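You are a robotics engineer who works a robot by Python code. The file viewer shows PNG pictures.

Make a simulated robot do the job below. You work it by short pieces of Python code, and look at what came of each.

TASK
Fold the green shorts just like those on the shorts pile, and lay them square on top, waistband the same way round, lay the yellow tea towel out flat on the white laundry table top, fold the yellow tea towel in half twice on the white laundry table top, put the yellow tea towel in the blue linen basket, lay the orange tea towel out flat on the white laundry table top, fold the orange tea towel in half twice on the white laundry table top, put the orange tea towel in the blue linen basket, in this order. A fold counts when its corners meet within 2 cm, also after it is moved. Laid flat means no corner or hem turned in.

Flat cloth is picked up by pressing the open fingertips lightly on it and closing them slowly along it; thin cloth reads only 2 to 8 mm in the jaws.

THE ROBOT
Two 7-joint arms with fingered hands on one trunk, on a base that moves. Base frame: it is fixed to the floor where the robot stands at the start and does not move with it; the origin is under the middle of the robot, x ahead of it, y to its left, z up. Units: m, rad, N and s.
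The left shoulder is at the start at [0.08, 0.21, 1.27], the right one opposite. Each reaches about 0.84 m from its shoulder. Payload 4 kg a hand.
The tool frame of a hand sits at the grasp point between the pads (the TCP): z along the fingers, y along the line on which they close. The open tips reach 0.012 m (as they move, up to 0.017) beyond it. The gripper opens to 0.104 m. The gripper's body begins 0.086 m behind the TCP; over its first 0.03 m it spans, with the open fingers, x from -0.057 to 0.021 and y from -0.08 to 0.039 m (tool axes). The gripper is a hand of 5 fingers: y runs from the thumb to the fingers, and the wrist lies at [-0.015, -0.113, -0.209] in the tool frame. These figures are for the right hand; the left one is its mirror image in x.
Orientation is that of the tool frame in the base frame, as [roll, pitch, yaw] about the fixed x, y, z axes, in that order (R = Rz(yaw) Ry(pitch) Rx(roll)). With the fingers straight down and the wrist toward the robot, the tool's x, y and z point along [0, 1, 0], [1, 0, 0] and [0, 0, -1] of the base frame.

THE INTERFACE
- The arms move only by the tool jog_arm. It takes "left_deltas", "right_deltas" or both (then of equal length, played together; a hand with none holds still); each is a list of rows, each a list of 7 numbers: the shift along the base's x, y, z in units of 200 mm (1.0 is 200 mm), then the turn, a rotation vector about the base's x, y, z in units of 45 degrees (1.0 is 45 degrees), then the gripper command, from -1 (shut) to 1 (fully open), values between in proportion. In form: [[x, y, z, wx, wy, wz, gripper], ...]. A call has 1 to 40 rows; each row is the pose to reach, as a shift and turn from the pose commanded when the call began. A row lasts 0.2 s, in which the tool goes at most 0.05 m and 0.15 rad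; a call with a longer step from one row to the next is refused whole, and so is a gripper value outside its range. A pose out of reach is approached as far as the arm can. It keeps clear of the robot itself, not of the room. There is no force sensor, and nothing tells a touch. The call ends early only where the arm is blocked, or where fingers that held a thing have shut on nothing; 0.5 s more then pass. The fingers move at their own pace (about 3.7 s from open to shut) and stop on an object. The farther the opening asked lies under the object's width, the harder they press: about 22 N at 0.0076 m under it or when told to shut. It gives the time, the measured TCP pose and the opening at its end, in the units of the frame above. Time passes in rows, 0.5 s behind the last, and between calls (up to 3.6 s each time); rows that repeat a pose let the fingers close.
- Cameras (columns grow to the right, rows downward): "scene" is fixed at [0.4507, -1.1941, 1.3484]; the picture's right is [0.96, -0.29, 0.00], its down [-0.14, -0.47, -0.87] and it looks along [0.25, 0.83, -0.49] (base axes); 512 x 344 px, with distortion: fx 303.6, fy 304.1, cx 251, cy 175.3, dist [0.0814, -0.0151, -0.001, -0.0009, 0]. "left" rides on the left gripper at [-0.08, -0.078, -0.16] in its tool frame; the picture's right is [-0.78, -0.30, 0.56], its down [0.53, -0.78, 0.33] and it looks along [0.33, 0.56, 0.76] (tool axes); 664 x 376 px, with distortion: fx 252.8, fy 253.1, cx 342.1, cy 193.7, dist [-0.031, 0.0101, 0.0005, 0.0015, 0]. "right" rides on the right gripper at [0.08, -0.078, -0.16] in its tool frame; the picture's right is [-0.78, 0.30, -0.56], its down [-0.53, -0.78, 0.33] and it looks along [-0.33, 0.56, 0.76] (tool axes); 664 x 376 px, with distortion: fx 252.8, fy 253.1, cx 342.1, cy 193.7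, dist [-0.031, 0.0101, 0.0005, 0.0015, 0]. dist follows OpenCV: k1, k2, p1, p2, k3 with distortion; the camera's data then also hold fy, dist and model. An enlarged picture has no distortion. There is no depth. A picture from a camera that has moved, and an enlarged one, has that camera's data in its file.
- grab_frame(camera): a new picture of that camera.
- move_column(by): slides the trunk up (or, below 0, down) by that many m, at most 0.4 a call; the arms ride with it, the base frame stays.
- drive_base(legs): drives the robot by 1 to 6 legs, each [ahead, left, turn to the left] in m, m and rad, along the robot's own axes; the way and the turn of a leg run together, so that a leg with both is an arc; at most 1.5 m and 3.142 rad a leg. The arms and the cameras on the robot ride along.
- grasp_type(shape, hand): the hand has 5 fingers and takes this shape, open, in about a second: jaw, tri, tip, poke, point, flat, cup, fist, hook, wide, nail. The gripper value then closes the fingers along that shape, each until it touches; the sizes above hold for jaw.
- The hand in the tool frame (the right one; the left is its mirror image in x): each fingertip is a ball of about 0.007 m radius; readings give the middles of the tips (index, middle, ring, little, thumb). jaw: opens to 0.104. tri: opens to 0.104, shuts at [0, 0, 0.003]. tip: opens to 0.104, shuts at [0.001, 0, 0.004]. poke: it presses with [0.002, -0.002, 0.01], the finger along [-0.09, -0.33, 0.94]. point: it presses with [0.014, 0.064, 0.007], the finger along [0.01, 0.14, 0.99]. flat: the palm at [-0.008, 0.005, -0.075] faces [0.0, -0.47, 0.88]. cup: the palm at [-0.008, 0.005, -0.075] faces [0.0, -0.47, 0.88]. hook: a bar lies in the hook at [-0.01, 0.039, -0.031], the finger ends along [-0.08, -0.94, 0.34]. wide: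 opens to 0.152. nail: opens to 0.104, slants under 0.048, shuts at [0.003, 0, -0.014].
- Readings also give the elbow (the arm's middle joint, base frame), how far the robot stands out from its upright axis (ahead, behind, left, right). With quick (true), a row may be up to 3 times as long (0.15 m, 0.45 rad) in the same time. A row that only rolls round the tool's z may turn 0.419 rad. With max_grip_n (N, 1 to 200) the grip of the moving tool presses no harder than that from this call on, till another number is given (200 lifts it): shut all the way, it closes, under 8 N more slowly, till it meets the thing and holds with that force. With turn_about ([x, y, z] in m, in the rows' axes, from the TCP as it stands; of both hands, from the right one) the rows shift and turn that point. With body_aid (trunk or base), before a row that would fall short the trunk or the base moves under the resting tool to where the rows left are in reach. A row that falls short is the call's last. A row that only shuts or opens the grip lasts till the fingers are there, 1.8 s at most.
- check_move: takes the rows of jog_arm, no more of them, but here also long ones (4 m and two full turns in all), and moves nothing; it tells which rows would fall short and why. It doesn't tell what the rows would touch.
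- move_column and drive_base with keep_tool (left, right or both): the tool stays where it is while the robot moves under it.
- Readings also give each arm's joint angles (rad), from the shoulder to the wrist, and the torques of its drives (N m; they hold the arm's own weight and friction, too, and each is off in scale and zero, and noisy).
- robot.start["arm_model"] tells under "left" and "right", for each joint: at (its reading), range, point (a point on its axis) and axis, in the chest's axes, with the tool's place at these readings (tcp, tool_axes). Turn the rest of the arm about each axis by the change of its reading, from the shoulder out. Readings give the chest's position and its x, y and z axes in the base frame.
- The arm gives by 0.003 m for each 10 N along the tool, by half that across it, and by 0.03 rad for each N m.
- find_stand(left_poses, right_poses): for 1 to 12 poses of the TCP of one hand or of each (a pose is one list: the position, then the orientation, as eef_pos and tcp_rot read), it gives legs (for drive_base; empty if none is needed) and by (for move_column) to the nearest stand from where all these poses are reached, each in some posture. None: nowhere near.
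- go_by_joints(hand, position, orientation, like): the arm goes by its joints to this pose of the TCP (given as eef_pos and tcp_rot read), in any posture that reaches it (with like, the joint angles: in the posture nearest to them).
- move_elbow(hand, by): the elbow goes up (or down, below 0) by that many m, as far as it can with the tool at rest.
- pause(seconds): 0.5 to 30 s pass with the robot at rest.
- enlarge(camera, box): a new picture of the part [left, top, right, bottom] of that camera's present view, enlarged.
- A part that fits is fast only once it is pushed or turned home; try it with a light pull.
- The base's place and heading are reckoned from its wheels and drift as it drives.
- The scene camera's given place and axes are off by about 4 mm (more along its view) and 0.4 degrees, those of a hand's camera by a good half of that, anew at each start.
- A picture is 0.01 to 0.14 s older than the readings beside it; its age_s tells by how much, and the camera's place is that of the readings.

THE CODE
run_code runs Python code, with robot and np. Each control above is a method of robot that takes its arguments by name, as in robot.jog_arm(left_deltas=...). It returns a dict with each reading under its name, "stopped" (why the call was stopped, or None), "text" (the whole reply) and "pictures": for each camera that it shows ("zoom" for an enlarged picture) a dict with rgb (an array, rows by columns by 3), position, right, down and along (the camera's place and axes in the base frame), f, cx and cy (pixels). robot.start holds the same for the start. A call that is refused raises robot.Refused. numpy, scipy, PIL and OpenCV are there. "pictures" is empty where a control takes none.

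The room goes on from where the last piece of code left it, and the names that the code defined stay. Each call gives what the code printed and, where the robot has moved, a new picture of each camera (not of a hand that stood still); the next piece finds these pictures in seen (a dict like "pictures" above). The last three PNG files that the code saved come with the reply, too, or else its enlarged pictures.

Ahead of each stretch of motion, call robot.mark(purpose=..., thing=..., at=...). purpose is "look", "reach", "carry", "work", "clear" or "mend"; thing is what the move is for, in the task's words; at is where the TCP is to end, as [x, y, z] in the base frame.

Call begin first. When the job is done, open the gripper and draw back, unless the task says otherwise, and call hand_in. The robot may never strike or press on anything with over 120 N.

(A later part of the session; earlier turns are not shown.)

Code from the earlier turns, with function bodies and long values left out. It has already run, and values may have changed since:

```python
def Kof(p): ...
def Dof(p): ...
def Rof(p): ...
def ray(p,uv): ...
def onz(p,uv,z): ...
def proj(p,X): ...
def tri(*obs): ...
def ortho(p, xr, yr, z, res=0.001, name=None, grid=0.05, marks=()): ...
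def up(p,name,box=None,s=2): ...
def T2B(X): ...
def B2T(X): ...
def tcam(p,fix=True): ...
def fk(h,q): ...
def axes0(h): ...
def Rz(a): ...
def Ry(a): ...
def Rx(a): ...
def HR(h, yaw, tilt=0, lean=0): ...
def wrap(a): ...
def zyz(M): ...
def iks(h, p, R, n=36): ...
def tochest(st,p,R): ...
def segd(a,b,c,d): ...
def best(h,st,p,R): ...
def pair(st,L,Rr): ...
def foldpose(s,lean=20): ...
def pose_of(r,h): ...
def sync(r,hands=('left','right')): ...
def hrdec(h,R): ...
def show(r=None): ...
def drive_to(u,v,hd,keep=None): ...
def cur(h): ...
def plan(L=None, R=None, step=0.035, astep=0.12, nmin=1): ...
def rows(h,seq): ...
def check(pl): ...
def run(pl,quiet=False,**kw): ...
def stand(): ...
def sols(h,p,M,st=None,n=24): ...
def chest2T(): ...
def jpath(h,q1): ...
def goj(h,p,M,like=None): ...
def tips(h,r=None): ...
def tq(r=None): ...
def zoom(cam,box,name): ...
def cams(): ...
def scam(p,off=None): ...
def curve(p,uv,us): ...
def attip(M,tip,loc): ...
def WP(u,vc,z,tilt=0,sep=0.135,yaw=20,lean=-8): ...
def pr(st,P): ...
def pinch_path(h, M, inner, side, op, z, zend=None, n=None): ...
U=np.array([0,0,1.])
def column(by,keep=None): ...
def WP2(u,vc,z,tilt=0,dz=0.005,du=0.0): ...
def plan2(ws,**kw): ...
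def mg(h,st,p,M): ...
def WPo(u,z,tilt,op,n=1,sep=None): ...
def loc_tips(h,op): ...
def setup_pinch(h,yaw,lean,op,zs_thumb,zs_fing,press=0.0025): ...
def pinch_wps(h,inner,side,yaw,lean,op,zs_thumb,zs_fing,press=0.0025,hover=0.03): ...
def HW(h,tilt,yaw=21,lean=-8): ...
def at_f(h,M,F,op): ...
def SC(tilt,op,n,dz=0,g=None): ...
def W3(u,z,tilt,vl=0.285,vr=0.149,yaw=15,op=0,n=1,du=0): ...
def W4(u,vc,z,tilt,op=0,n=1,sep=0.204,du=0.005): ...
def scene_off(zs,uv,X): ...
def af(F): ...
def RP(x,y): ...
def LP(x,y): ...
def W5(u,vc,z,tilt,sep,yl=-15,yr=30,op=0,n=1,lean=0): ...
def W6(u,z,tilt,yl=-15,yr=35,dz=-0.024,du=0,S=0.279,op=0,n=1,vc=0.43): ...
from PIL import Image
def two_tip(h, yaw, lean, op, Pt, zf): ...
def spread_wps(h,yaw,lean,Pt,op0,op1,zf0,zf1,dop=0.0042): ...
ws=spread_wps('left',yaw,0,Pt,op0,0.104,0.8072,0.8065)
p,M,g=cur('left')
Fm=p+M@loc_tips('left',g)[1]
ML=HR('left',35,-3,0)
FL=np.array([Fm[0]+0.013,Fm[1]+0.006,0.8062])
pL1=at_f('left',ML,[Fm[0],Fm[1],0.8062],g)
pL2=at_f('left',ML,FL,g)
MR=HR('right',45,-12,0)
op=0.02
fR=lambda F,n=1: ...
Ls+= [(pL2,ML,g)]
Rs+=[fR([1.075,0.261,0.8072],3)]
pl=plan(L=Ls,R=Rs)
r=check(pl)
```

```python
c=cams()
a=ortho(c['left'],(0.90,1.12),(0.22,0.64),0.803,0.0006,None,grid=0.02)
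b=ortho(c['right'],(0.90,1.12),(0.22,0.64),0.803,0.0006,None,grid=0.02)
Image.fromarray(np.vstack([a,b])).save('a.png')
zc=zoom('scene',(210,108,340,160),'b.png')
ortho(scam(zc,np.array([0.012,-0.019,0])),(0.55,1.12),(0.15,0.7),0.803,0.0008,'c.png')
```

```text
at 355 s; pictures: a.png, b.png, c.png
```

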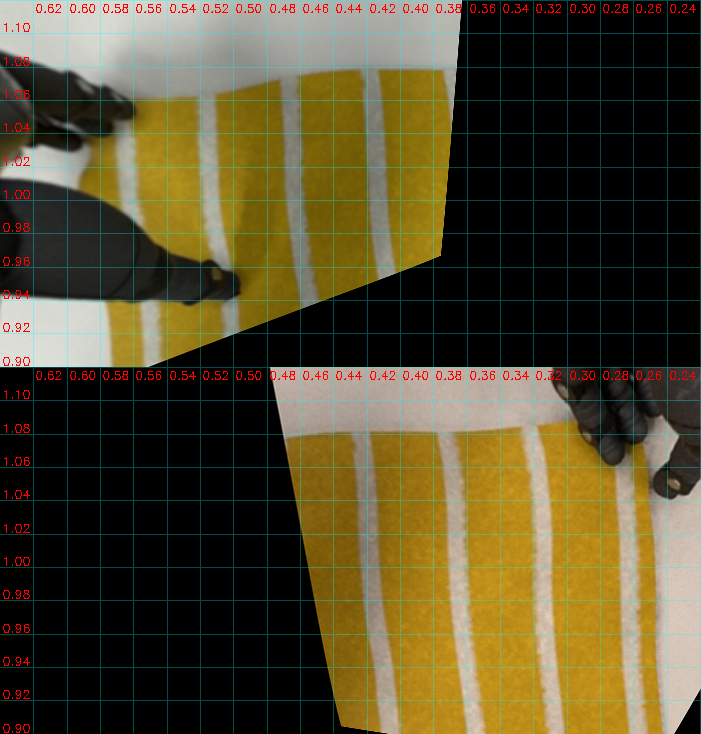

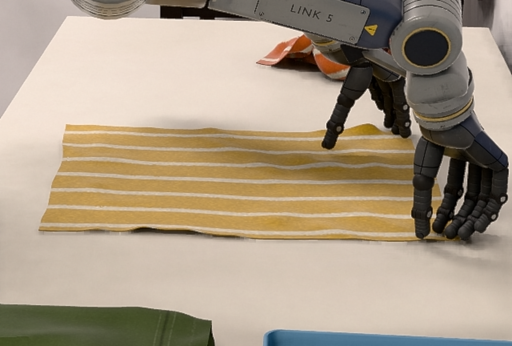

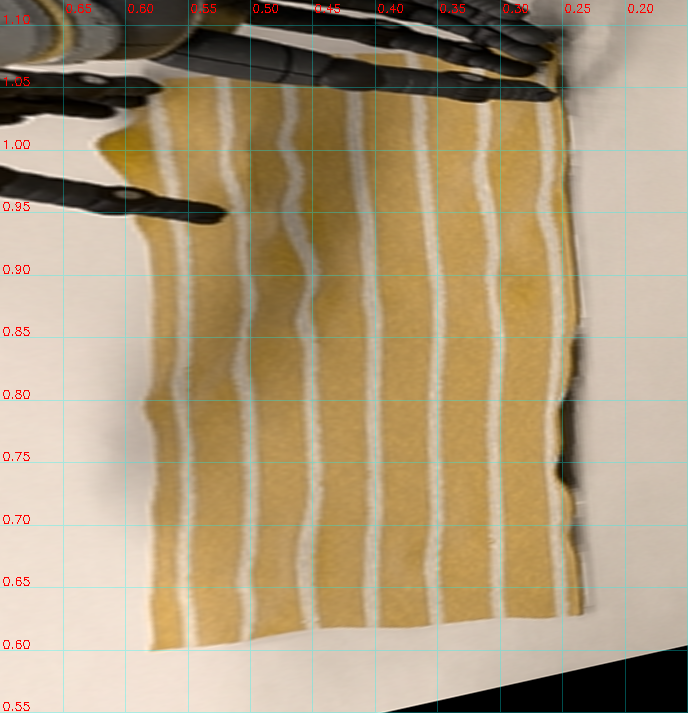

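```python
pL,ML,gL=cur('left'); pR,MR,gR=cur('right')
pL1=pL+np.array([0.022,0.003,0])
Ls=[(pL1,ML,gL,5),(pL1+0.025*U,ML,gL,2),([1.04,0.565,0.885],HR('left',0,0,0),0.04,12)]
Rs=[(pR,MR,gR),(pR+0.025*U,MR,gR,2),([1.06,0.27,0.885],HR('right',10,0,0),0.04,12)]
pl=plan(L=Ls,R=Rs)
r=check(pl); print(r['text'][:300])
if 'every row' in r['text']:
    robot.mark(purpose='work',thing='yellow tea towel',at=T2B([1.04,0.565,0.885]).tolist())
    run(pl)
    c=cams()
    a=ortho(c['left'],(0.92,1.14),(0.22,0.64),0.803,0.0006,None,grid=0.02)
    b=ortho(c['right'],(0.92,1.14),(0.22,0.64),0.803,0.0006,None,grid=0.02)
    Image.fromarray(np.vstack([a,b])).save('a.png')
    zc=zoom('scene',(210,108,340,160),'b.png')
    ortho(scam(zc,np.array([0.012,-0.019,0])),(0.55,1.14),(0.15,0.7),0.803,0.0008,'c.png')
```

```text
19 rows: every row is in reach
left fingertips at the last pose, as now bent (base frame): [[1.229, 0.096, 0.882], [1.236, 0.112, 0.881], [1.242, 0.128, 0.885], [1.247, 0.143, 0.904], [1.123, 0.147, 0.883]]
right fingertips at the last pose, as now bent (base frame): [[1.102, -0.154, 0.881], [1.097, -0.171, 0.881], [1.094, -0.187, 0.885], [1.092, -0.202, 0.897], [1.065, -0.152, 0.882]]
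every row is in reach
left fingertips at the last pose, as now bent (base frame): [[1.229, 0.096, 0.882], [1.236, 0.112, 0.881], [1.242, 0.128, 0.885], [1.247, 0.143, 0.904], [1.123, 0.147, 0.883]]
right fingertips at the last pose, as now bent (base frame): [[1.102, -0.154, 0.881], [1.097, -0.171, 
t 359.5 stopped None base [0.3955 0.4362] -0.13 chest z 1.2702
left T [1.0403 0.5654 0.8849] err mm [ 0.3  0.4 -0.1] rot err 0.1 open 0.0384 q [0.169, 0.698, -0.571, 1.126, 0.129, -1.119, 0.384] elbow [0.6496 0.6869 1.03  ]
right T [1.0594 0.2704 0.8856] err mm [-0.6  0.4  0.6] rot err 0.3 open 0.0386 q [0.279, 0.764, -0.6, 1.031, 0.361, -1.038, 0.068] elbow [0.6597 0.1607 1.042 ]
at 359 s; pictures: scene, right, left, a.png, b.png, c.png
```

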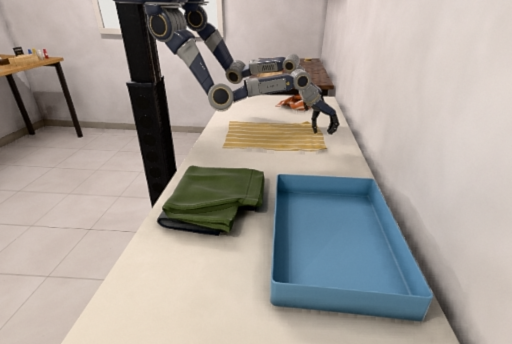

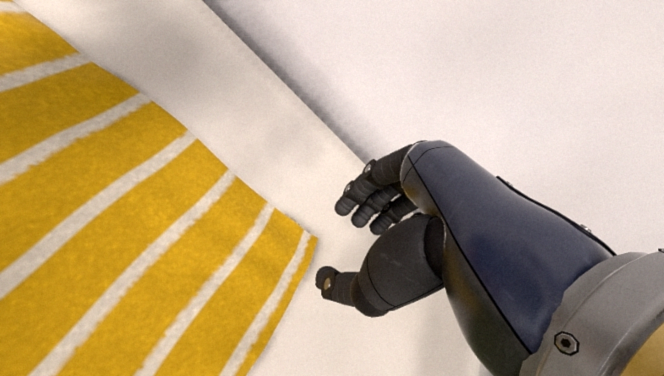

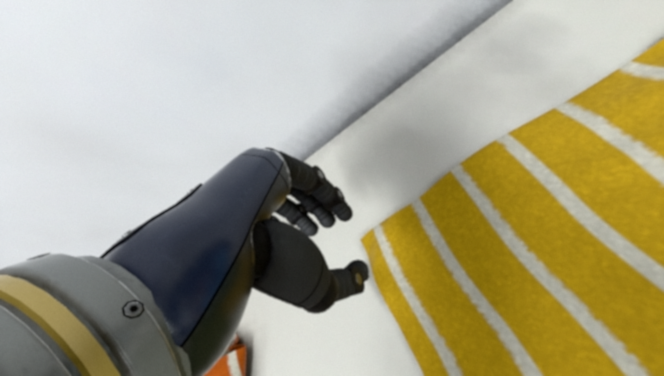

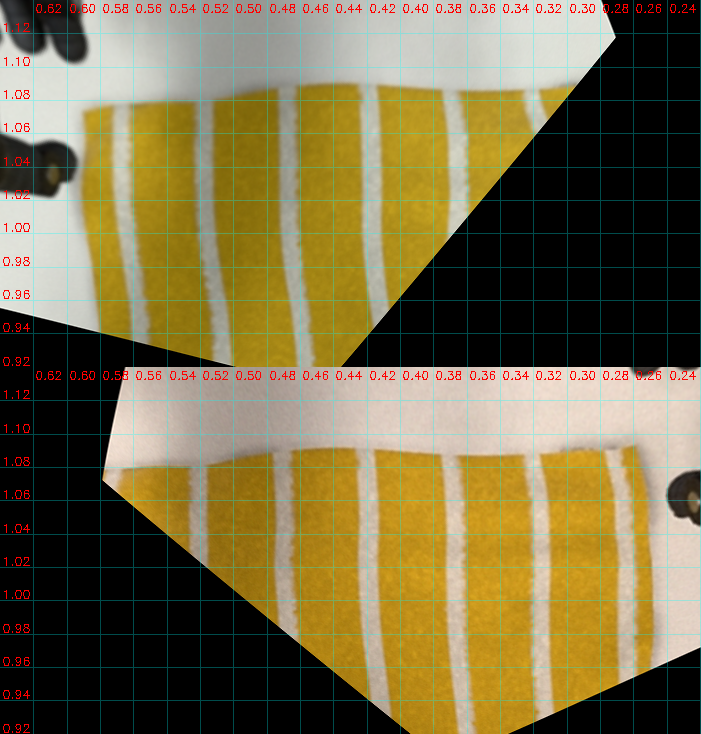

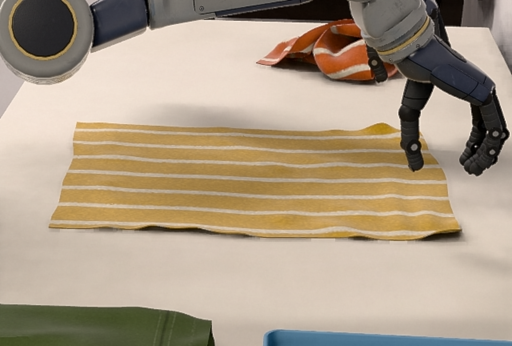

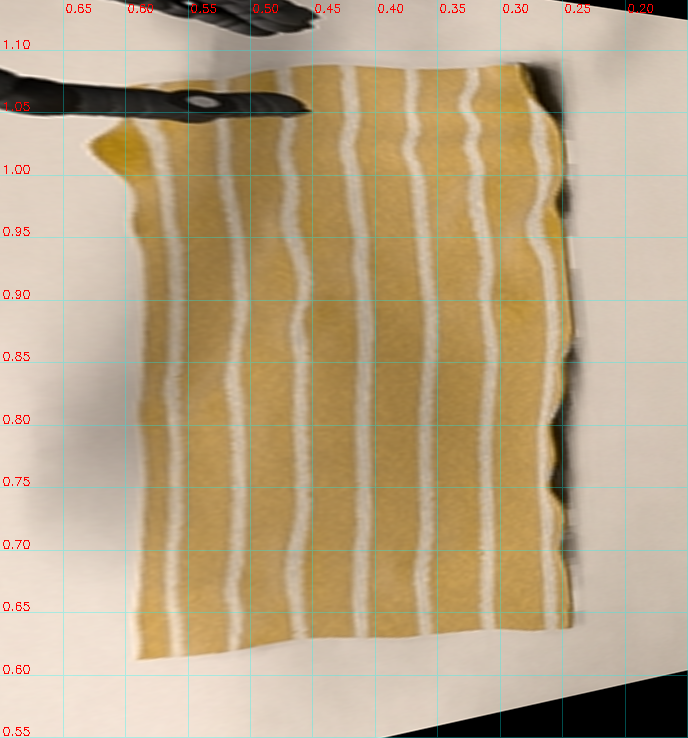

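```python
SOFF=np.array([0.010,-0.017,0])
zr=zoom('right',(270,190,370,270),'a.png'); zl=zoom('left',(330,190,430,270),'b.png'); zc=zoom('scene',(310,135,335,155),'c.png')
for st,u,z,t in(((0.3955,0.436,0,1.27),0.86,1.0,0),((0.3955,0.436,0,1.27),0.83,1.0,10),((0.22,0.42,0,1.27),0.83,1.0,10),((0.22,0.42,0,1.27),0.65,0.82,20),((0.22,0.42,0,1.27),0.65,0.82,35),((0.22,0.42,0,1.27),0.60,0.815,0),((0.22,0.42,0,1.27),0.60,0.815,25)):
    print(st,u,z,t,mg('left',st,np.array([u,0.575,z]),HR('left',0,t,0)),mg('right',st,np.array([u,0.265,z]),HR('right',0,t,0)))
```

```text
(0.3955, 0.436, 0, 1.27) 0.86 1.0 0 0.55 0.53
(0.3955, 0.436, 0, 1.27) 0.83 1.0 10 0.35 0.33
(0.22, 0.42, 0, 1.27) 0.83 1.0 10 0.74 0.74
(0.22, 0.42, 0, 1.27) 0.65 0.82 20 0.64 0.64
(0.22, 0.42, 0, 1.27) 0.65 0.82 35 0.52 0.52
(0.22, 0.42, 0, 1.27) 0.6 0.815 0 0.55 0.55
(0.22, 0.42, 0, 1.27) 0.6 0.815 25 0.53 0.53
at 359 s; pictures: a.png, b.png, c.png
```

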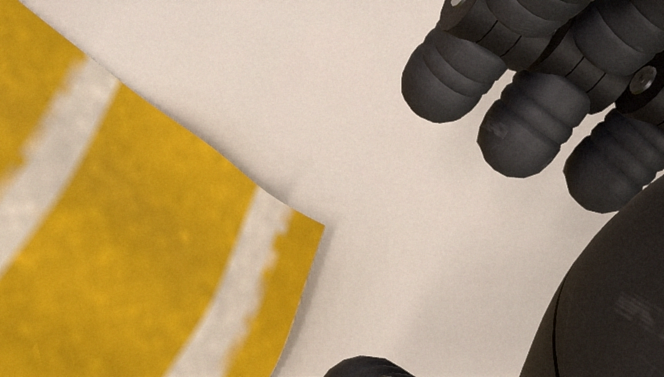

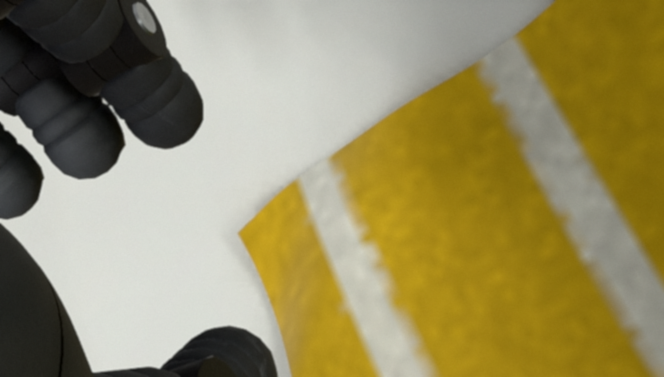

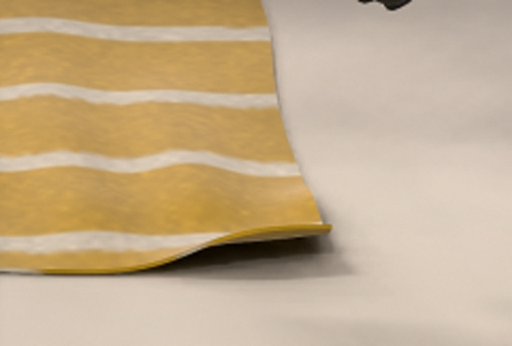

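```python
cR=onz(zr,(325,226),0.811); cL=onz(zl,(239,233),0.806); print(cL,onz(zl,(315,168),0.805),cR,onz(zr,(275,197),0.809))
wl=pinch_wps('left',(cL[0]+0.002-0.030,cL[1]-0.016),-1,0,0,0.030,0.802,0.802,0.0025,0.025)
wr=pinch_wps('right',(cR[0]-0.028,cR[1]+0.016),-1,0,0,0.030,0.802,0.802,0.0025,0.025)
for w in wl+wr: print(w[0].round(4),w[2:])
pl=plan(L=wl,R=wr); r=check(pl); print(r['text'][:40])
robot.mark(purpose='reach',thing='yellow tea towel',at=T2B(wl[-1][0]).tolist())
run(pl); print(tips('left')); print(tips('right'))
zr=zoom('right',(280,200,380,290),'a.png'); zl=zoom('left',(310,200,410,290),'b.png'); zc=zoom('scene',(305,130,335,155),'c.png')
```

```text
[1.0712 0.589  0.806 ] [1.0759 0.5659 0.805 ] [1.0891 0.2606 0.811 ] [1.0876 0.2737 0.809 ]
[1.0657 0.573  0.8351] (0.03,)
[1.0657 0.573  0.8101] (0.03, 3)
[1.0657 0.573  0.8101] (0.03, 1)
[1.0597 0.573  0.8096] (0.018, 3)
[1.0537 0.573  0.8096] (0, 1)
[1.0537 0.573  0.8096] (0, 3)
[1.0836 0.2766 0.8351] (0.03,)
[1.0836 0.2766 0.8101] (0.03, 3)
[1.0836 0.2766 0.8101] (0.03, 1)
[1.0776 0.2766 0.8096] (0.018, 3)
[1.0716 0.2766 0.8096] (0, 1)
[1.0716 0.2766 0.8096] (0, 3)
13 rows: every row is in reach
left fingertips at the last pose, as now bent (base frame): [[1.214, 0.111, 0.806], [1.223, 0.126, 0.808], [1.229, 0.141, 0.811], [1.236, 0.155, 0.823], [1.17, 0.135, 0.807]]
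right fingertips at the last pose, as now bent (base frame): [[1.123, -0.16, 0.807], [1.117, -0.175, 0.807], [1.11, -0.191, 0.811], [1.107, -0.206, 0.823], [1.07, -0.144, 0.806]]
every row is in reach
left fingertips at
STOPPED stopped in row 13 (right hand): the held thing left the tool; the commanded pose is now the measured one
t 363.1 stopped stopped in row 13 (right hand): the held thing left the tool; the commanded pose is now the measured one base [0.3955 0.4362] -0.13 chest z 1.2702
left T [1.056  0.573  0.8126] err mm [0. 0. 0.] rot err 0.0 open 0.0 q [0.134, 0.677, -0.564, 0.885, 0.089, -0.834, 0.398] elbow [0.645  0.6796 1.026 ]
right T [1.0717 0.2771 0.8128] err mm [0. 0. 0.] rot err 0.0 open 0.0 q [0.169, 0.73, -0.581, 0.805, 0.161, -0.794, 0.344] elbow [0.6578 0.1837 1.036 ]
[[1.0608 0.5662 0.8095]
 [1.055  0.5843 0.808 ]
 [1.0559 0.6003 0.8112]
 [1.0573 0.6153 0.825 ]
 [1.0556 0.5735 0.8092]]
[[1.0767 0.283  0.8079]
 [1.0742 0.2662 0.8084]
 [1.0716 0.2496 0.8132]
 [1.0719 0.2342 0.825 ]
 [1.0676 0.2756 0.8091]]
at 363 s; pictures: scene, right, left, a.png, b.png, c.png
```

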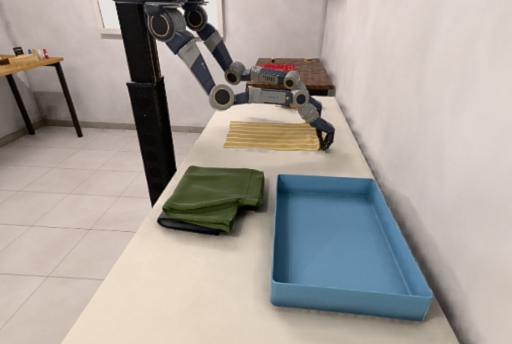

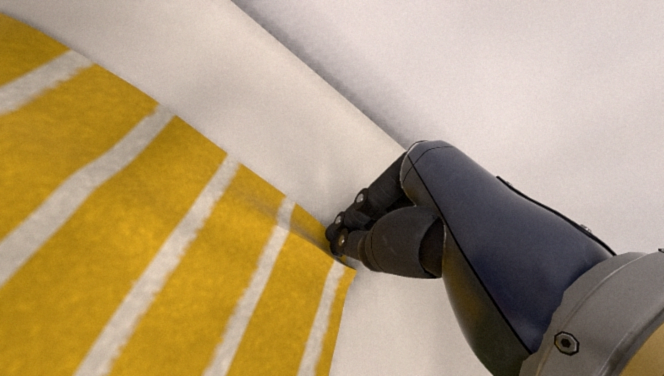

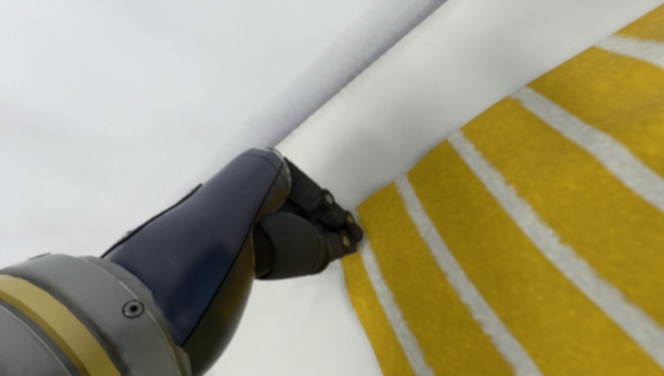

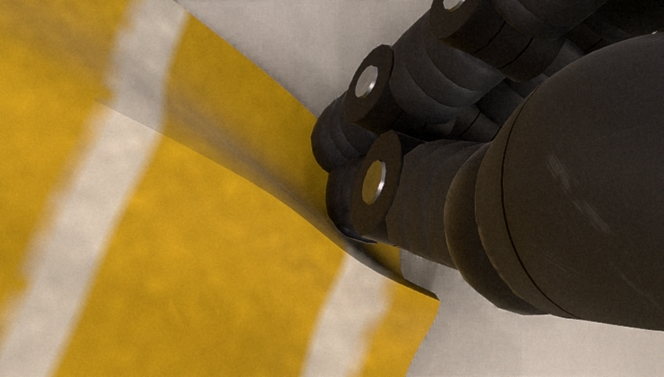

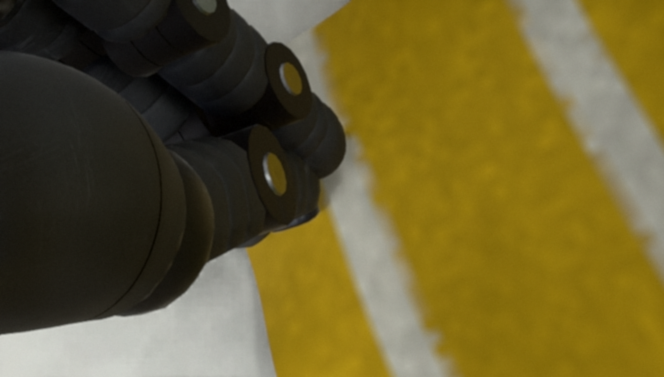

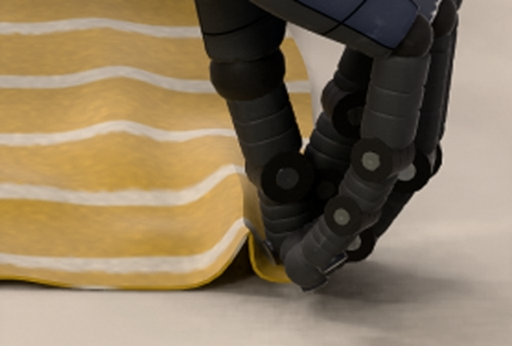

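```python
pL,ML,gL=cur('left'); pR,MR,gR=cur('right')
pl=plan(L=[(pL+0.006*U,ML,0.0,1),(pL+0.03*U,ML,0.016,3),([1.045,0.573,0.855],HR('left',0,0,0),0.034,4)],R=[(pR+0.006*U,MR,0.0,1),(pR+0.03*U,MR,0.016,3),([1.05,0.277,0.855],HR('right',0,0,0),0.034,4)])
robot.mark(purpose='mend',thing='yellow tea towel',at=T2B([1.045,0.573,0.855]).tolist())
run(pl)
c=cams()
a=ortho(c['left'],(0.98,1.12),(0.46,0.64),0.804,0.0003,None,grid=0.01*2)
b=ortho(c['right'],(0.98,1.12),(0.21,0.39),0.804,0.0003,None,grid=0.01*2)
Image.fromarray(np.hstack([a,b])).save('a.png')
zc=zoom('scene',(295,125,335,155),'c.png')
```

```text
t 365.9 stopped None base [0.3955 0.4362] -0.13 chest z 1.2703
left T [1.0443 0.5733 0.8555] err mm [-0.7  0.3  0.5] rot err 0.0 open 0.0347 q [0.161, 0.681, -0.55, 1.042, 0.122, -1.026, 0.36] elbow [0.6454 0.684  1.026 ]
right T [1.0498 0.277  0.8534] err mm [-0.2  0.  -1.6] rot err 0.3 open 0.0338 q [0.218, 0.695, -0.576, 1.021, 0.166, -1.005, 0.314] elbow [0.6478 0.1763 1.029 ]
at 366 s; pictures: scene, right, left, a.png, c.png
```

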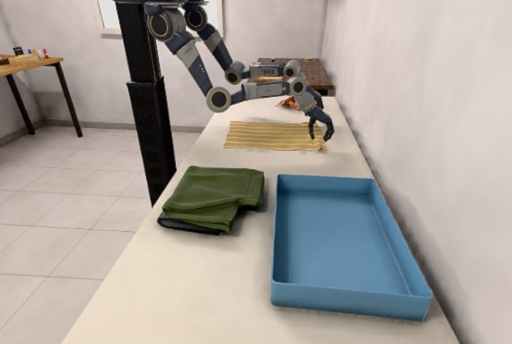

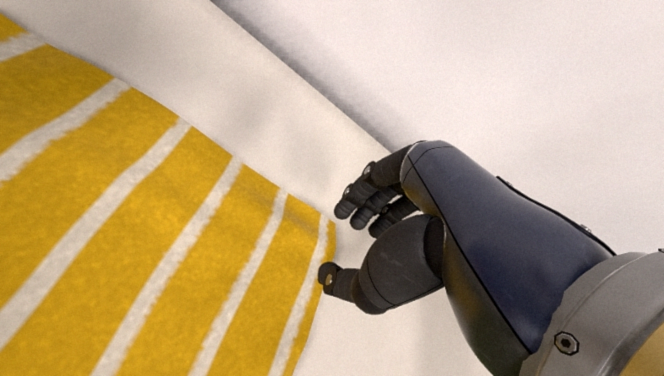

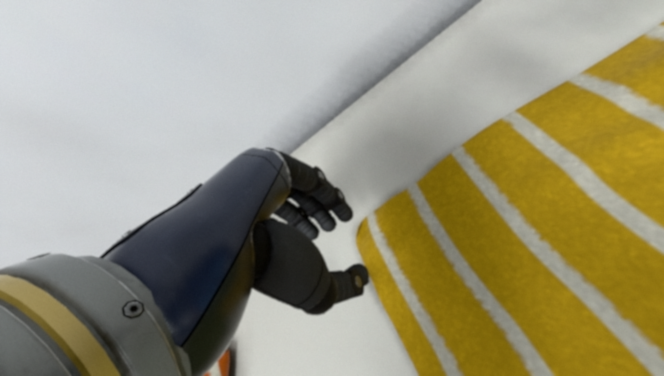

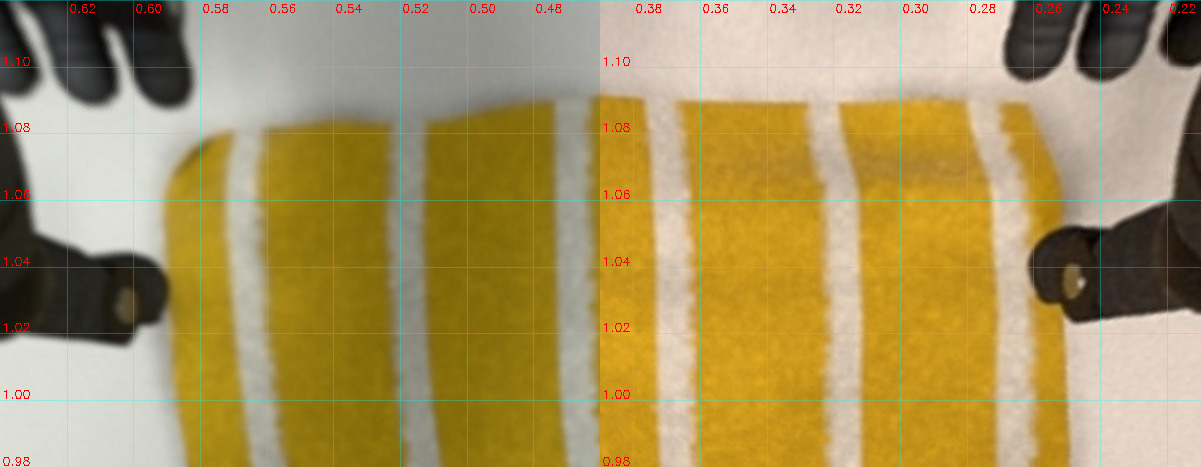

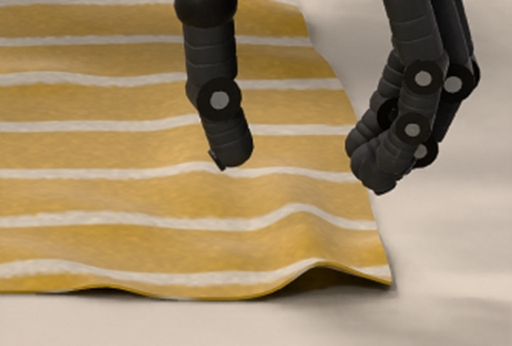

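```python
zl=zoom('left',(330,190,420,260),'a.png'); zc=zoom('scene',(296,116,322,136),'c.png')
```

```text
at 366 s; pictures: a.png, c.png
```

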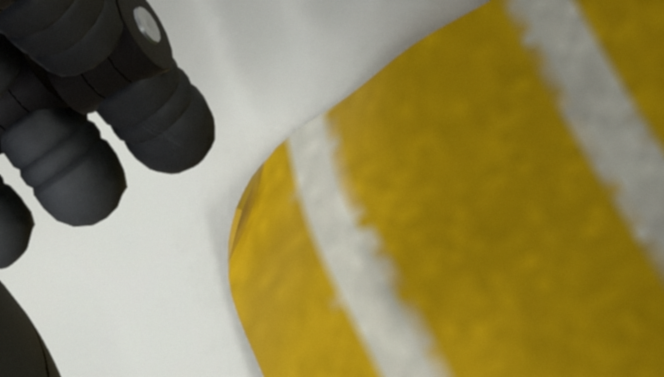

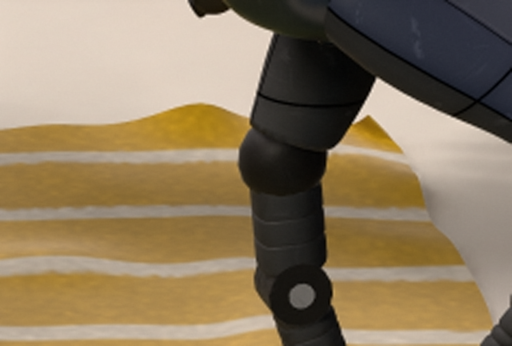

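```python
def pinch2(h,inner,side,yaw,lean,op,press=0.0045,zs=0.802,dzf=0.0):
    M,z,t=setup_pinch(h,yaw,lean,op,zs,zs+dzf,press)
    if side==0: a=b=c=np.array([inner[0],inner[1],z])
    else: a,b,c=pinch_path(h,M,inner,side,op,z,z)
    n=max(1,int(np.ceil((op-0.018)/0.0036)))
    return a,M,[(b,M,0.018,n),((b+c)/2,M,0,1),(c,M,0,1),(c,M,0,3)]
op=0.032
aL,ML,cl=pinch2('left',(1.028,0.5725),-1,0,0,op)
aR,MR,cr=pinch2('right',(1.038,0.277),-1,0,0,op)
o=np.array([-0.014,-0.012,0])
wl=[(aL+o+0.02*U,ML,op,2),(aL+o+0.0065*U,ML,op,2),(aL+0.0055*U,ML,op,3),(aL,ML,op,2),(aL,ML,op,1)]+cl
wr=[(aR+0.03*U,MR,op,2),(aR+0.02*U,MR,op,2),(aR+0.007*U,MR,op,3),(aR,MR,op,2),(aR,MR,op,1)]+cr
pl=plan(L=wl,R=wr)
robot.mark(purpose='reach',thing='yellow tea towel',at=T2B(wl[-1][0]).tolist())
run(pl); print(tips('left')); print(tips('right'))
zr=zoom('right',(280,190,380,280),'a.png'); zl=zoom('left',(310,190,410,280),'b.png'); zc=zoom('scene',(305,130,335,155),'c.png')
```

```text
t 370.2 stopped None base [0.3955 0.4362] -0.13 chest z 1.2703
left T [1.0386 0.572  0.8119] err mm [ 0.1 -0.5  3.8] rot err 0.4 open 0.0039 q [0.15, 0.616, -0.553, 0.969, 0.063, -0.866, 0.391] elbow [0.6298 0.6798 1.016 ]
right T [1.0501 0.278  0.8113] err mm [1.6 1.  3.2] rot err 0.6 open 0.0053 q [0.199, 0.648, -0.572, 0.922, 0.12, -0.831, 0.34] elbow [0.6366 0.1825 1.021 ]
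[[1.0482 0.5639 0.8085]
 [1.046  0.5828 0.8085]
 [1.0426 0.5997 0.8124]
 [1.0435 0.6144 0.8245]
 [1.0364 0.5706 0.812 ]]
[[1.0619 0.285  0.8076]
 [1.0568 0.2675 0.8087]
 [1.055  0.2509 0.8116]
 [1.0568 0.2345 0.8236]
 [1.0504 0.2797 0.812 ]]
at 370 s; pictures: scene, right, left, a.png, b.png, c.png
```

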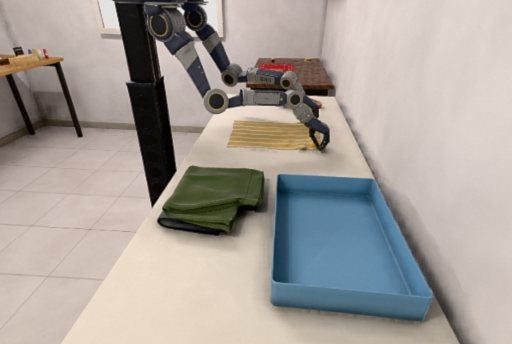

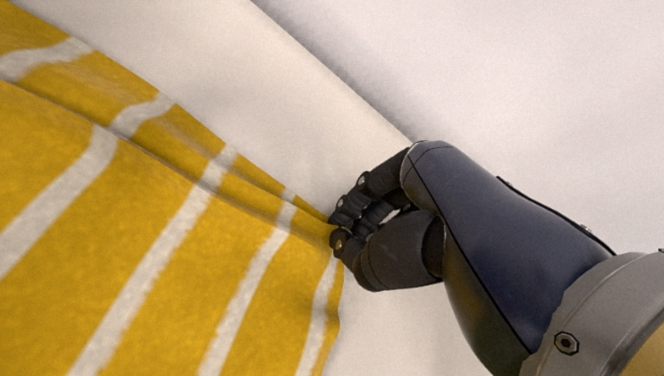

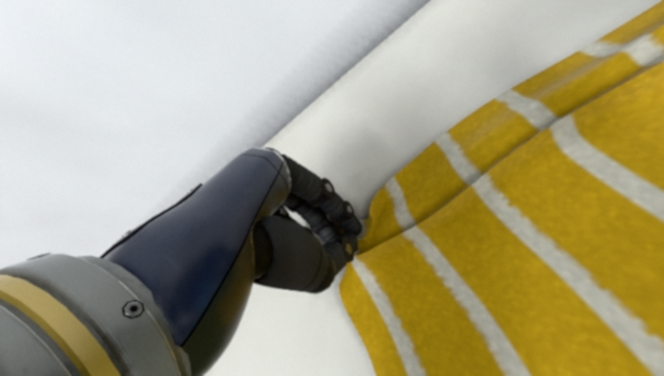

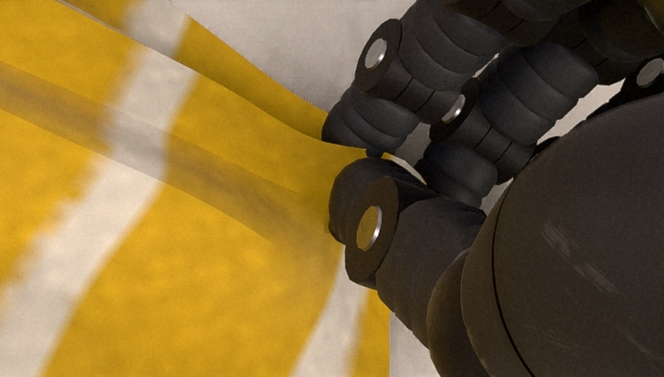

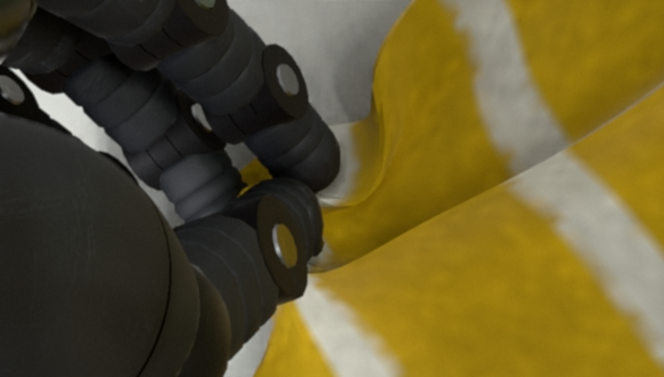

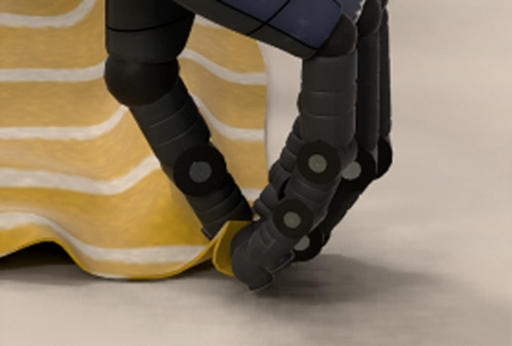

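```python
def WF(u,z,tilt,vl=0.572,vr=0.277,du=-0.012,yl=0,yr=0,op=0,n=1):
    return (([u+du/2,vl,z],HR('left',yl,tilt,0),op,n),([u-du/2,vr,z],HR('right',yr,tilt,0),op,n))
ws=[WF(1.042,0.822,0,n=2),WF(1.03,0.85,0,n=2),WF(0.97,0.90,0,vr=0.275,n=3),WF(0.905,0.962,0,vr=0.273,n=3),WF(0.86,0.992,3,vr=0.272,n=3)]
pl=plan2(ws); print(check(pl)['text'][:40])
robot.mark(purpose='work',thing='yellow tea towel',at=T2B([0.86,0.572,0.992]).tolist())
run(pl)
zr=zoom('right',(260,170,400,290),'a.png'); zl=zoom('left',(290,170,430,290),'b.png'); zc=zoom('scene',(205,70,335,160),'c.png')
```

```text
13 rows: every row is in reach
left fingertips at the last pose, as now bent (base frame): [[1.012, 0.19, 0.989], [1.018, 0.21, 0.99], [1.021, 0.226, 0.993], [1.029, 0.24, 1.005], [1.005, 0.201, 0.993]]
right fingertips at the last pose, as now bent (base frame): [[0.918, -0.079, 0.987], [0.907, -0.094, 0.988], [0.899, -0.107, 0.991], [0.894, -0.123, 1.003], [0.905, -0.079, 0.991]]
every row is in reach
left fingertips at
t 373.4 stopped None base [0.3955 0.4362] -0.13 chest z 1.2707
left T [0.8518 0.5718 0.9933] err mm [-2.2 -0.2  1.3] rot err 0.2 open 0.0021 q [0.3, 0.3, -0.599, 2.08, -0.044, -1.663, 0.314] elbow [0.5396 0.6781 0.979 ]
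right T [0.8657 0.2732 0.9913] err mm [-0.3  1.2 -0.7] rot err 0.2 open 0.0048 q [0.41, 0.319, -0.607, 2.049, 0.028, -1.628, 0.251] elbow [0.5421 0.1834 0.981 ]
at 374 s; pictures: scene, right, left, a.png, b.png, c.png
```

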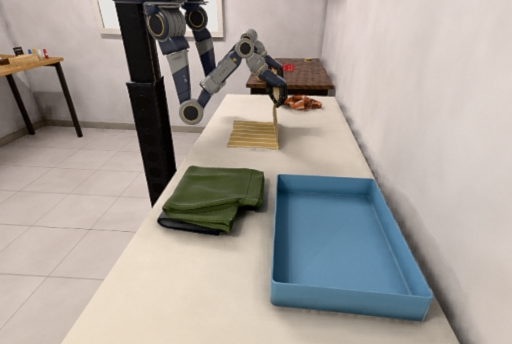

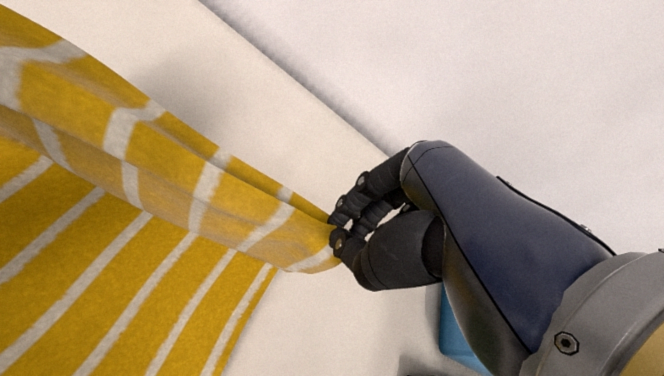

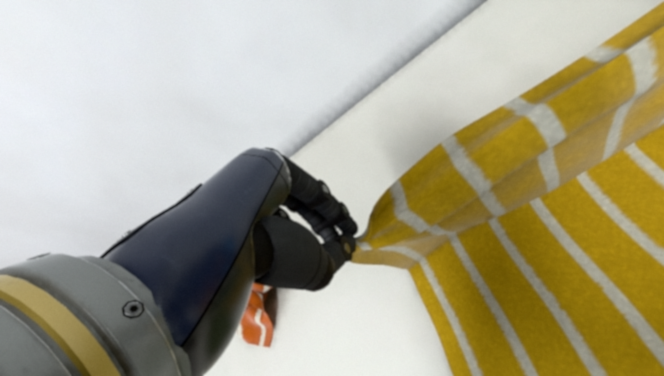

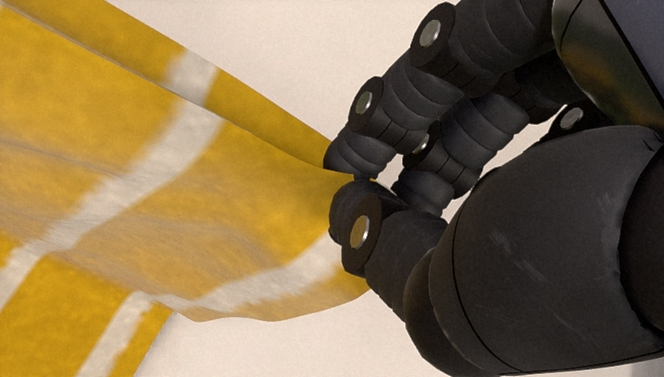

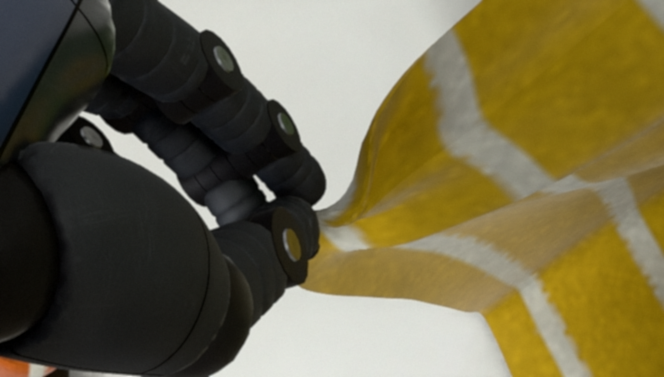

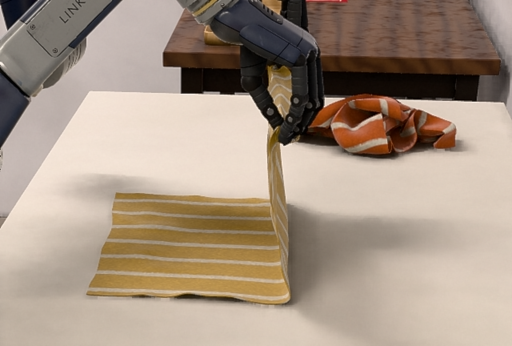

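```python
robot.mark(purpose='work',thing='yellow tea towel',at=T2B([0.72,0.572,0.905]).tolist())
drive_to(0.23,0.43,0,keep='both')
ws=[WF(0.82,0.985,5,vl=0.573,vr=0.270,n=2),WF(0.77,0.95,8,vl=0.573,vr=0.269,du=-0.016,n=2),WF(0.72,0.903,10,vl=0.573,vr=0.268,du=-0.02,n=3)]
pl=plan2(ws); r=check(pl); print(r['text'][:40])
run(pl)
c=cams()
a=ortho(c['left'],(0.58,0.90),(0.40,0.66),0.804,0.0005,None,grid=0.02)
b=ortho(c['right'],(0.58,0.90),(0.18,0.44),0.804,0.0005,None,grid=0.02)
Image.fromarray(np.hstack([a,b])).save('a.png')
zc=zoom('scene',(215,100,295,160),'c.png')
```

```text
t 378.7 stopped None base [0.219  0.4311] 0.1 chest z 1.2703
left T [0.8458 0.5683 0.9927] err mm [0. 0. 0.] rot err 0.0 open 0.0021 q [0.201, 0.742, -0.508, 1.429, 0.143, -1.414, 0.333] elbow [0.4854 0.686  1.037 ]
right T [0.8574 0.2698 0.9905] err mm [0. 0. 0.] rot err 0.0 open 0.0048 q [0.25, 0.77, -0.534, 1.382, 0.185, -1.379, 0.314] elbow [0.4893 0.1594 1.043 ]
7 rows: every row is in reach
left fingertips at the last pose, as now bent (base frame): [[0.884, 0.249, 0.9], [0.885, 0.265, 0.901], [0.887, 0.282, 0.904], [0.893, 0.296, 0.916], [0.874, 0.258, 0.903]]
right fingertips at the last pose, as now bent (base frame): [[0.791, -0.03, 0.901], [0.779, -0.046, 0.901], [0.771, -0.059, 0.903], [0.764, -0.074, 0.915], [0.778, -0.03, 0.904]]
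every row is in reach
left fingertips at
t 380.8 stopped None base [0.219  0.4311] 0.1 chest z 1.2703
left T [0.7084 0.5718 0.9036] err mm [-1.6 -1.2  0.6] rot err 0.3 open 0.0 q [0.368, 0.024, -0.574, 1.892, -0.159, -1.105, 0.222] elbow [0.2893 0.6448 0.97  ]
right T [0.7283 0.2694 0.9038] err mm [-1.7  1.4  0.8] rot err 0.4 open 0.0046 q [0.438, 0.094, -0.602, 1.836, -0.087, -1.1, 0.192] elbow [0.3067 0.2028 0.97  ]
at 382 s; pictures: scene, right, left, a.png, c.png
```

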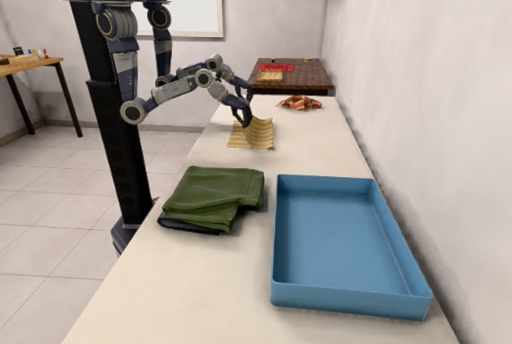

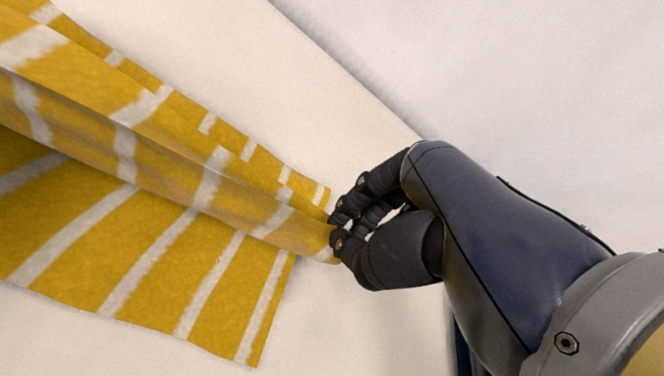

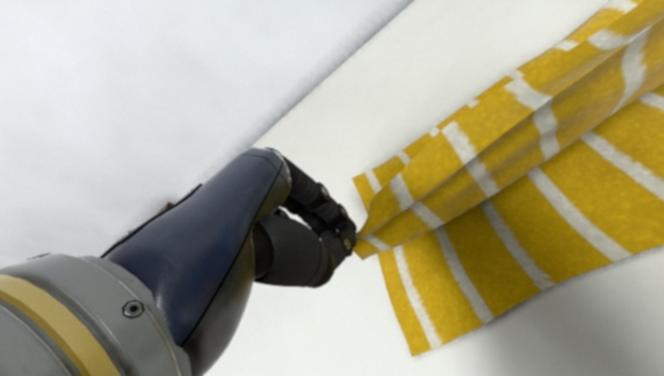

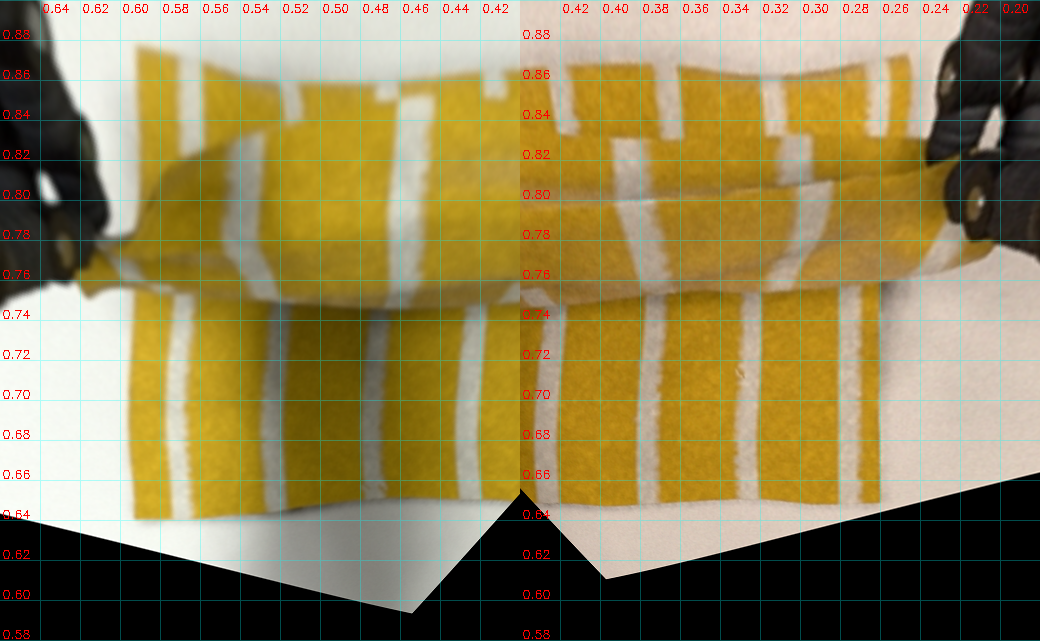

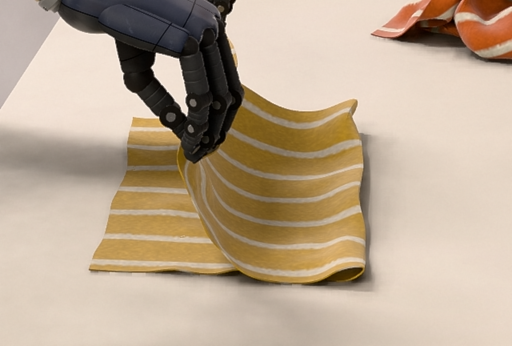

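```python
ws=[WF(0.692,0.865,10,vl=0.575,vr=0.274,du=-0.014,n=2),WF(0.675,0.835,10,vl=0.576,vr=0.275,du=-0.012,n=2),WF(0.671,0.820,10,vl=0.576,vr=0.275,du=-0.012,n=2)]
pl=plan2(ws); r=check(pl); print(r['text'][:40])
robot.mark(purpose='work',thing='yellow tea towel',at=T2B([0.665,0.576,0.82]).tolist())
run(pl)
zr=zoom('right',(220,140,420,320),'a.png'); zl=zoom('left',(280,150,480,330),'b.png'); zc=zoom('scene',(215,110,285,160),'c.png')
```

```text
6 rows: every row is in reach
left fingertips at the last pose, as now bent (base frame): [[0.845, 0.27, 0.817], [0.844, 0.286, 0.818], [0.846, 0.302, 0.821], [0.851, 0.316, 0.833], [0.835, 0.275, 0.822]]
right fingertips at the last pose, as now bent (base frame): [[0.745, -0.003, 0.818], [0.733, -0.019, 0.818], [0.725, -0.033, 0.82], [0.717, -0.047, 0.832], [0.731, -0.003, 0.821]]
every row is in reach
left fingertips at
t 384.0 stopped None base [0.2191 0.4312] 0.1 chest z 1.2703
left T [0.665  0.5756 0.8214] err mm [-0.  -0.4  1.4] rot err 0.2 open 0.0 q [0.389, -0.237, -0.487, 1.798, -0.199, -0.766, 0.12] elbow [0.2167 0.6136 0.983 ]
right T [0.6768 0.2744 0.8195] err mm [-0.2 -0.6 -0.5] rot err 0.2 open 0.0046 q [0.459, -0.201, -0.529, 1.765, -0.157, -0.77, 0.082] elbow [0.2284 0.2429 0.98  ]
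at 384 s; pictures: scene, right, left, a.png, b.png, c.png
```

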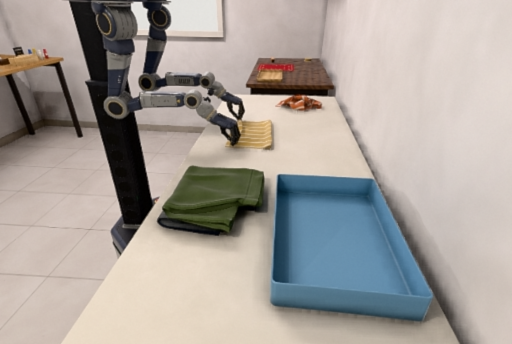

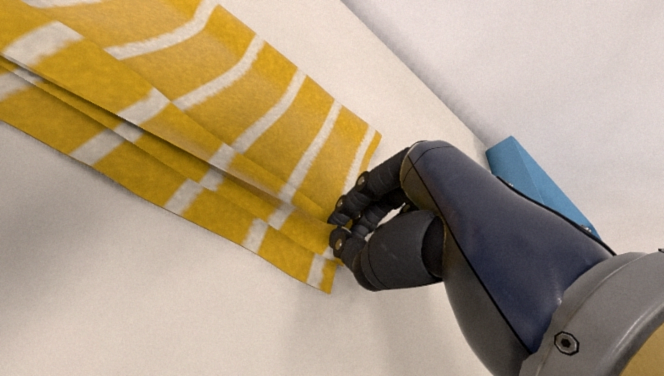

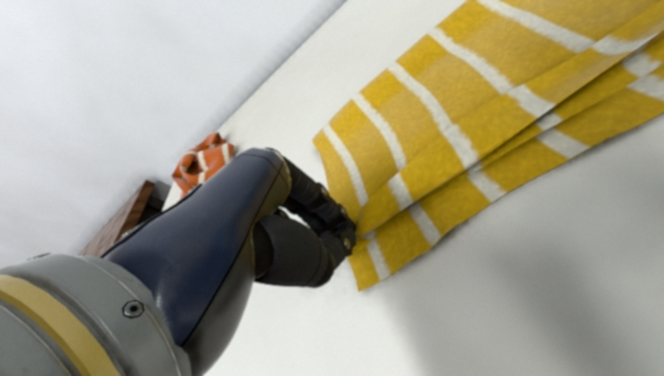

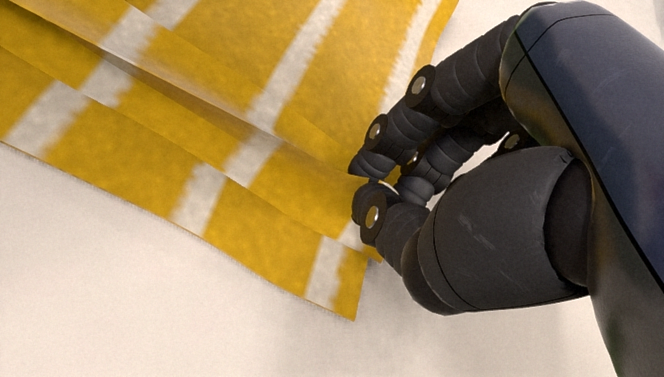

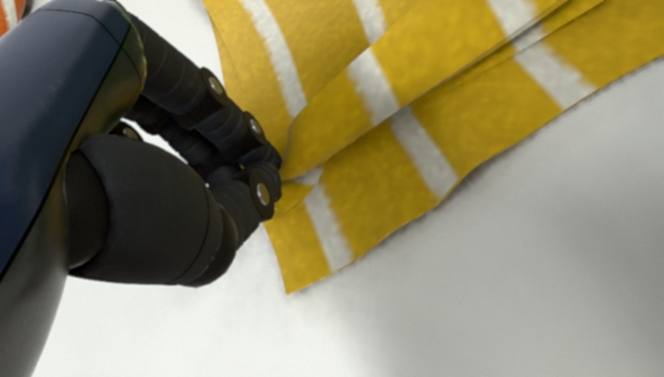

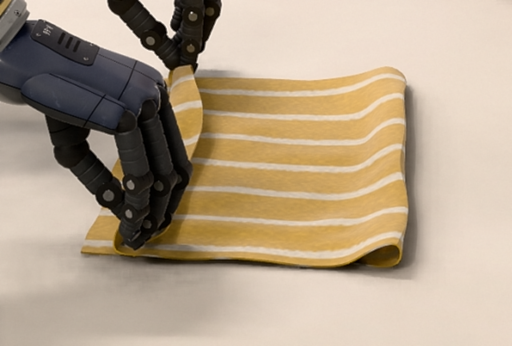

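```python
c=cams()
a=ortho(c['left'],(0.60,0.90),(0.40,0.66),0.806,0.0005,None,grid=0.02)
b=ortho(c['right'],(0.60,0.90),(0.18,0.44),0.806,0.0005,None,grid=0.02)
Image.fromarray(np.hstack([a,b])).save('a.png')
print(onz(zr,(355,320),0.804),onz(zl,(287,294),0.804))
s=scam(zc,np.array([0.012,-0.019,0]))
for q in((82,252),(115,250),(402,262),(405,80),(200,130),(190,165)): print(q,onz(s,q,0.805))
z2=zoom('scene',(222,118,252,152),'c.png')
z3=zoom('right',(0,0,330,300),'b.png')
```

```text
[0.644  0.2612 0.804 ] [0.6329 0.5857 0.804 ]
(82, 252) [0.6482 0.255  0.805 ]
(115, 250) [0.6684 0.2601 0.805 ]
(402, 262) [0.8495 0.2601 0.805 ]
(405, 80) [0.8369 0.5975 0.805 ]
(200, 130) [0.6949 0.4758 0.805 ]
(190, 165) [0.6966 0.408  0.805 ]
at 384 s; pictures: a.png, c.png, b.png
```

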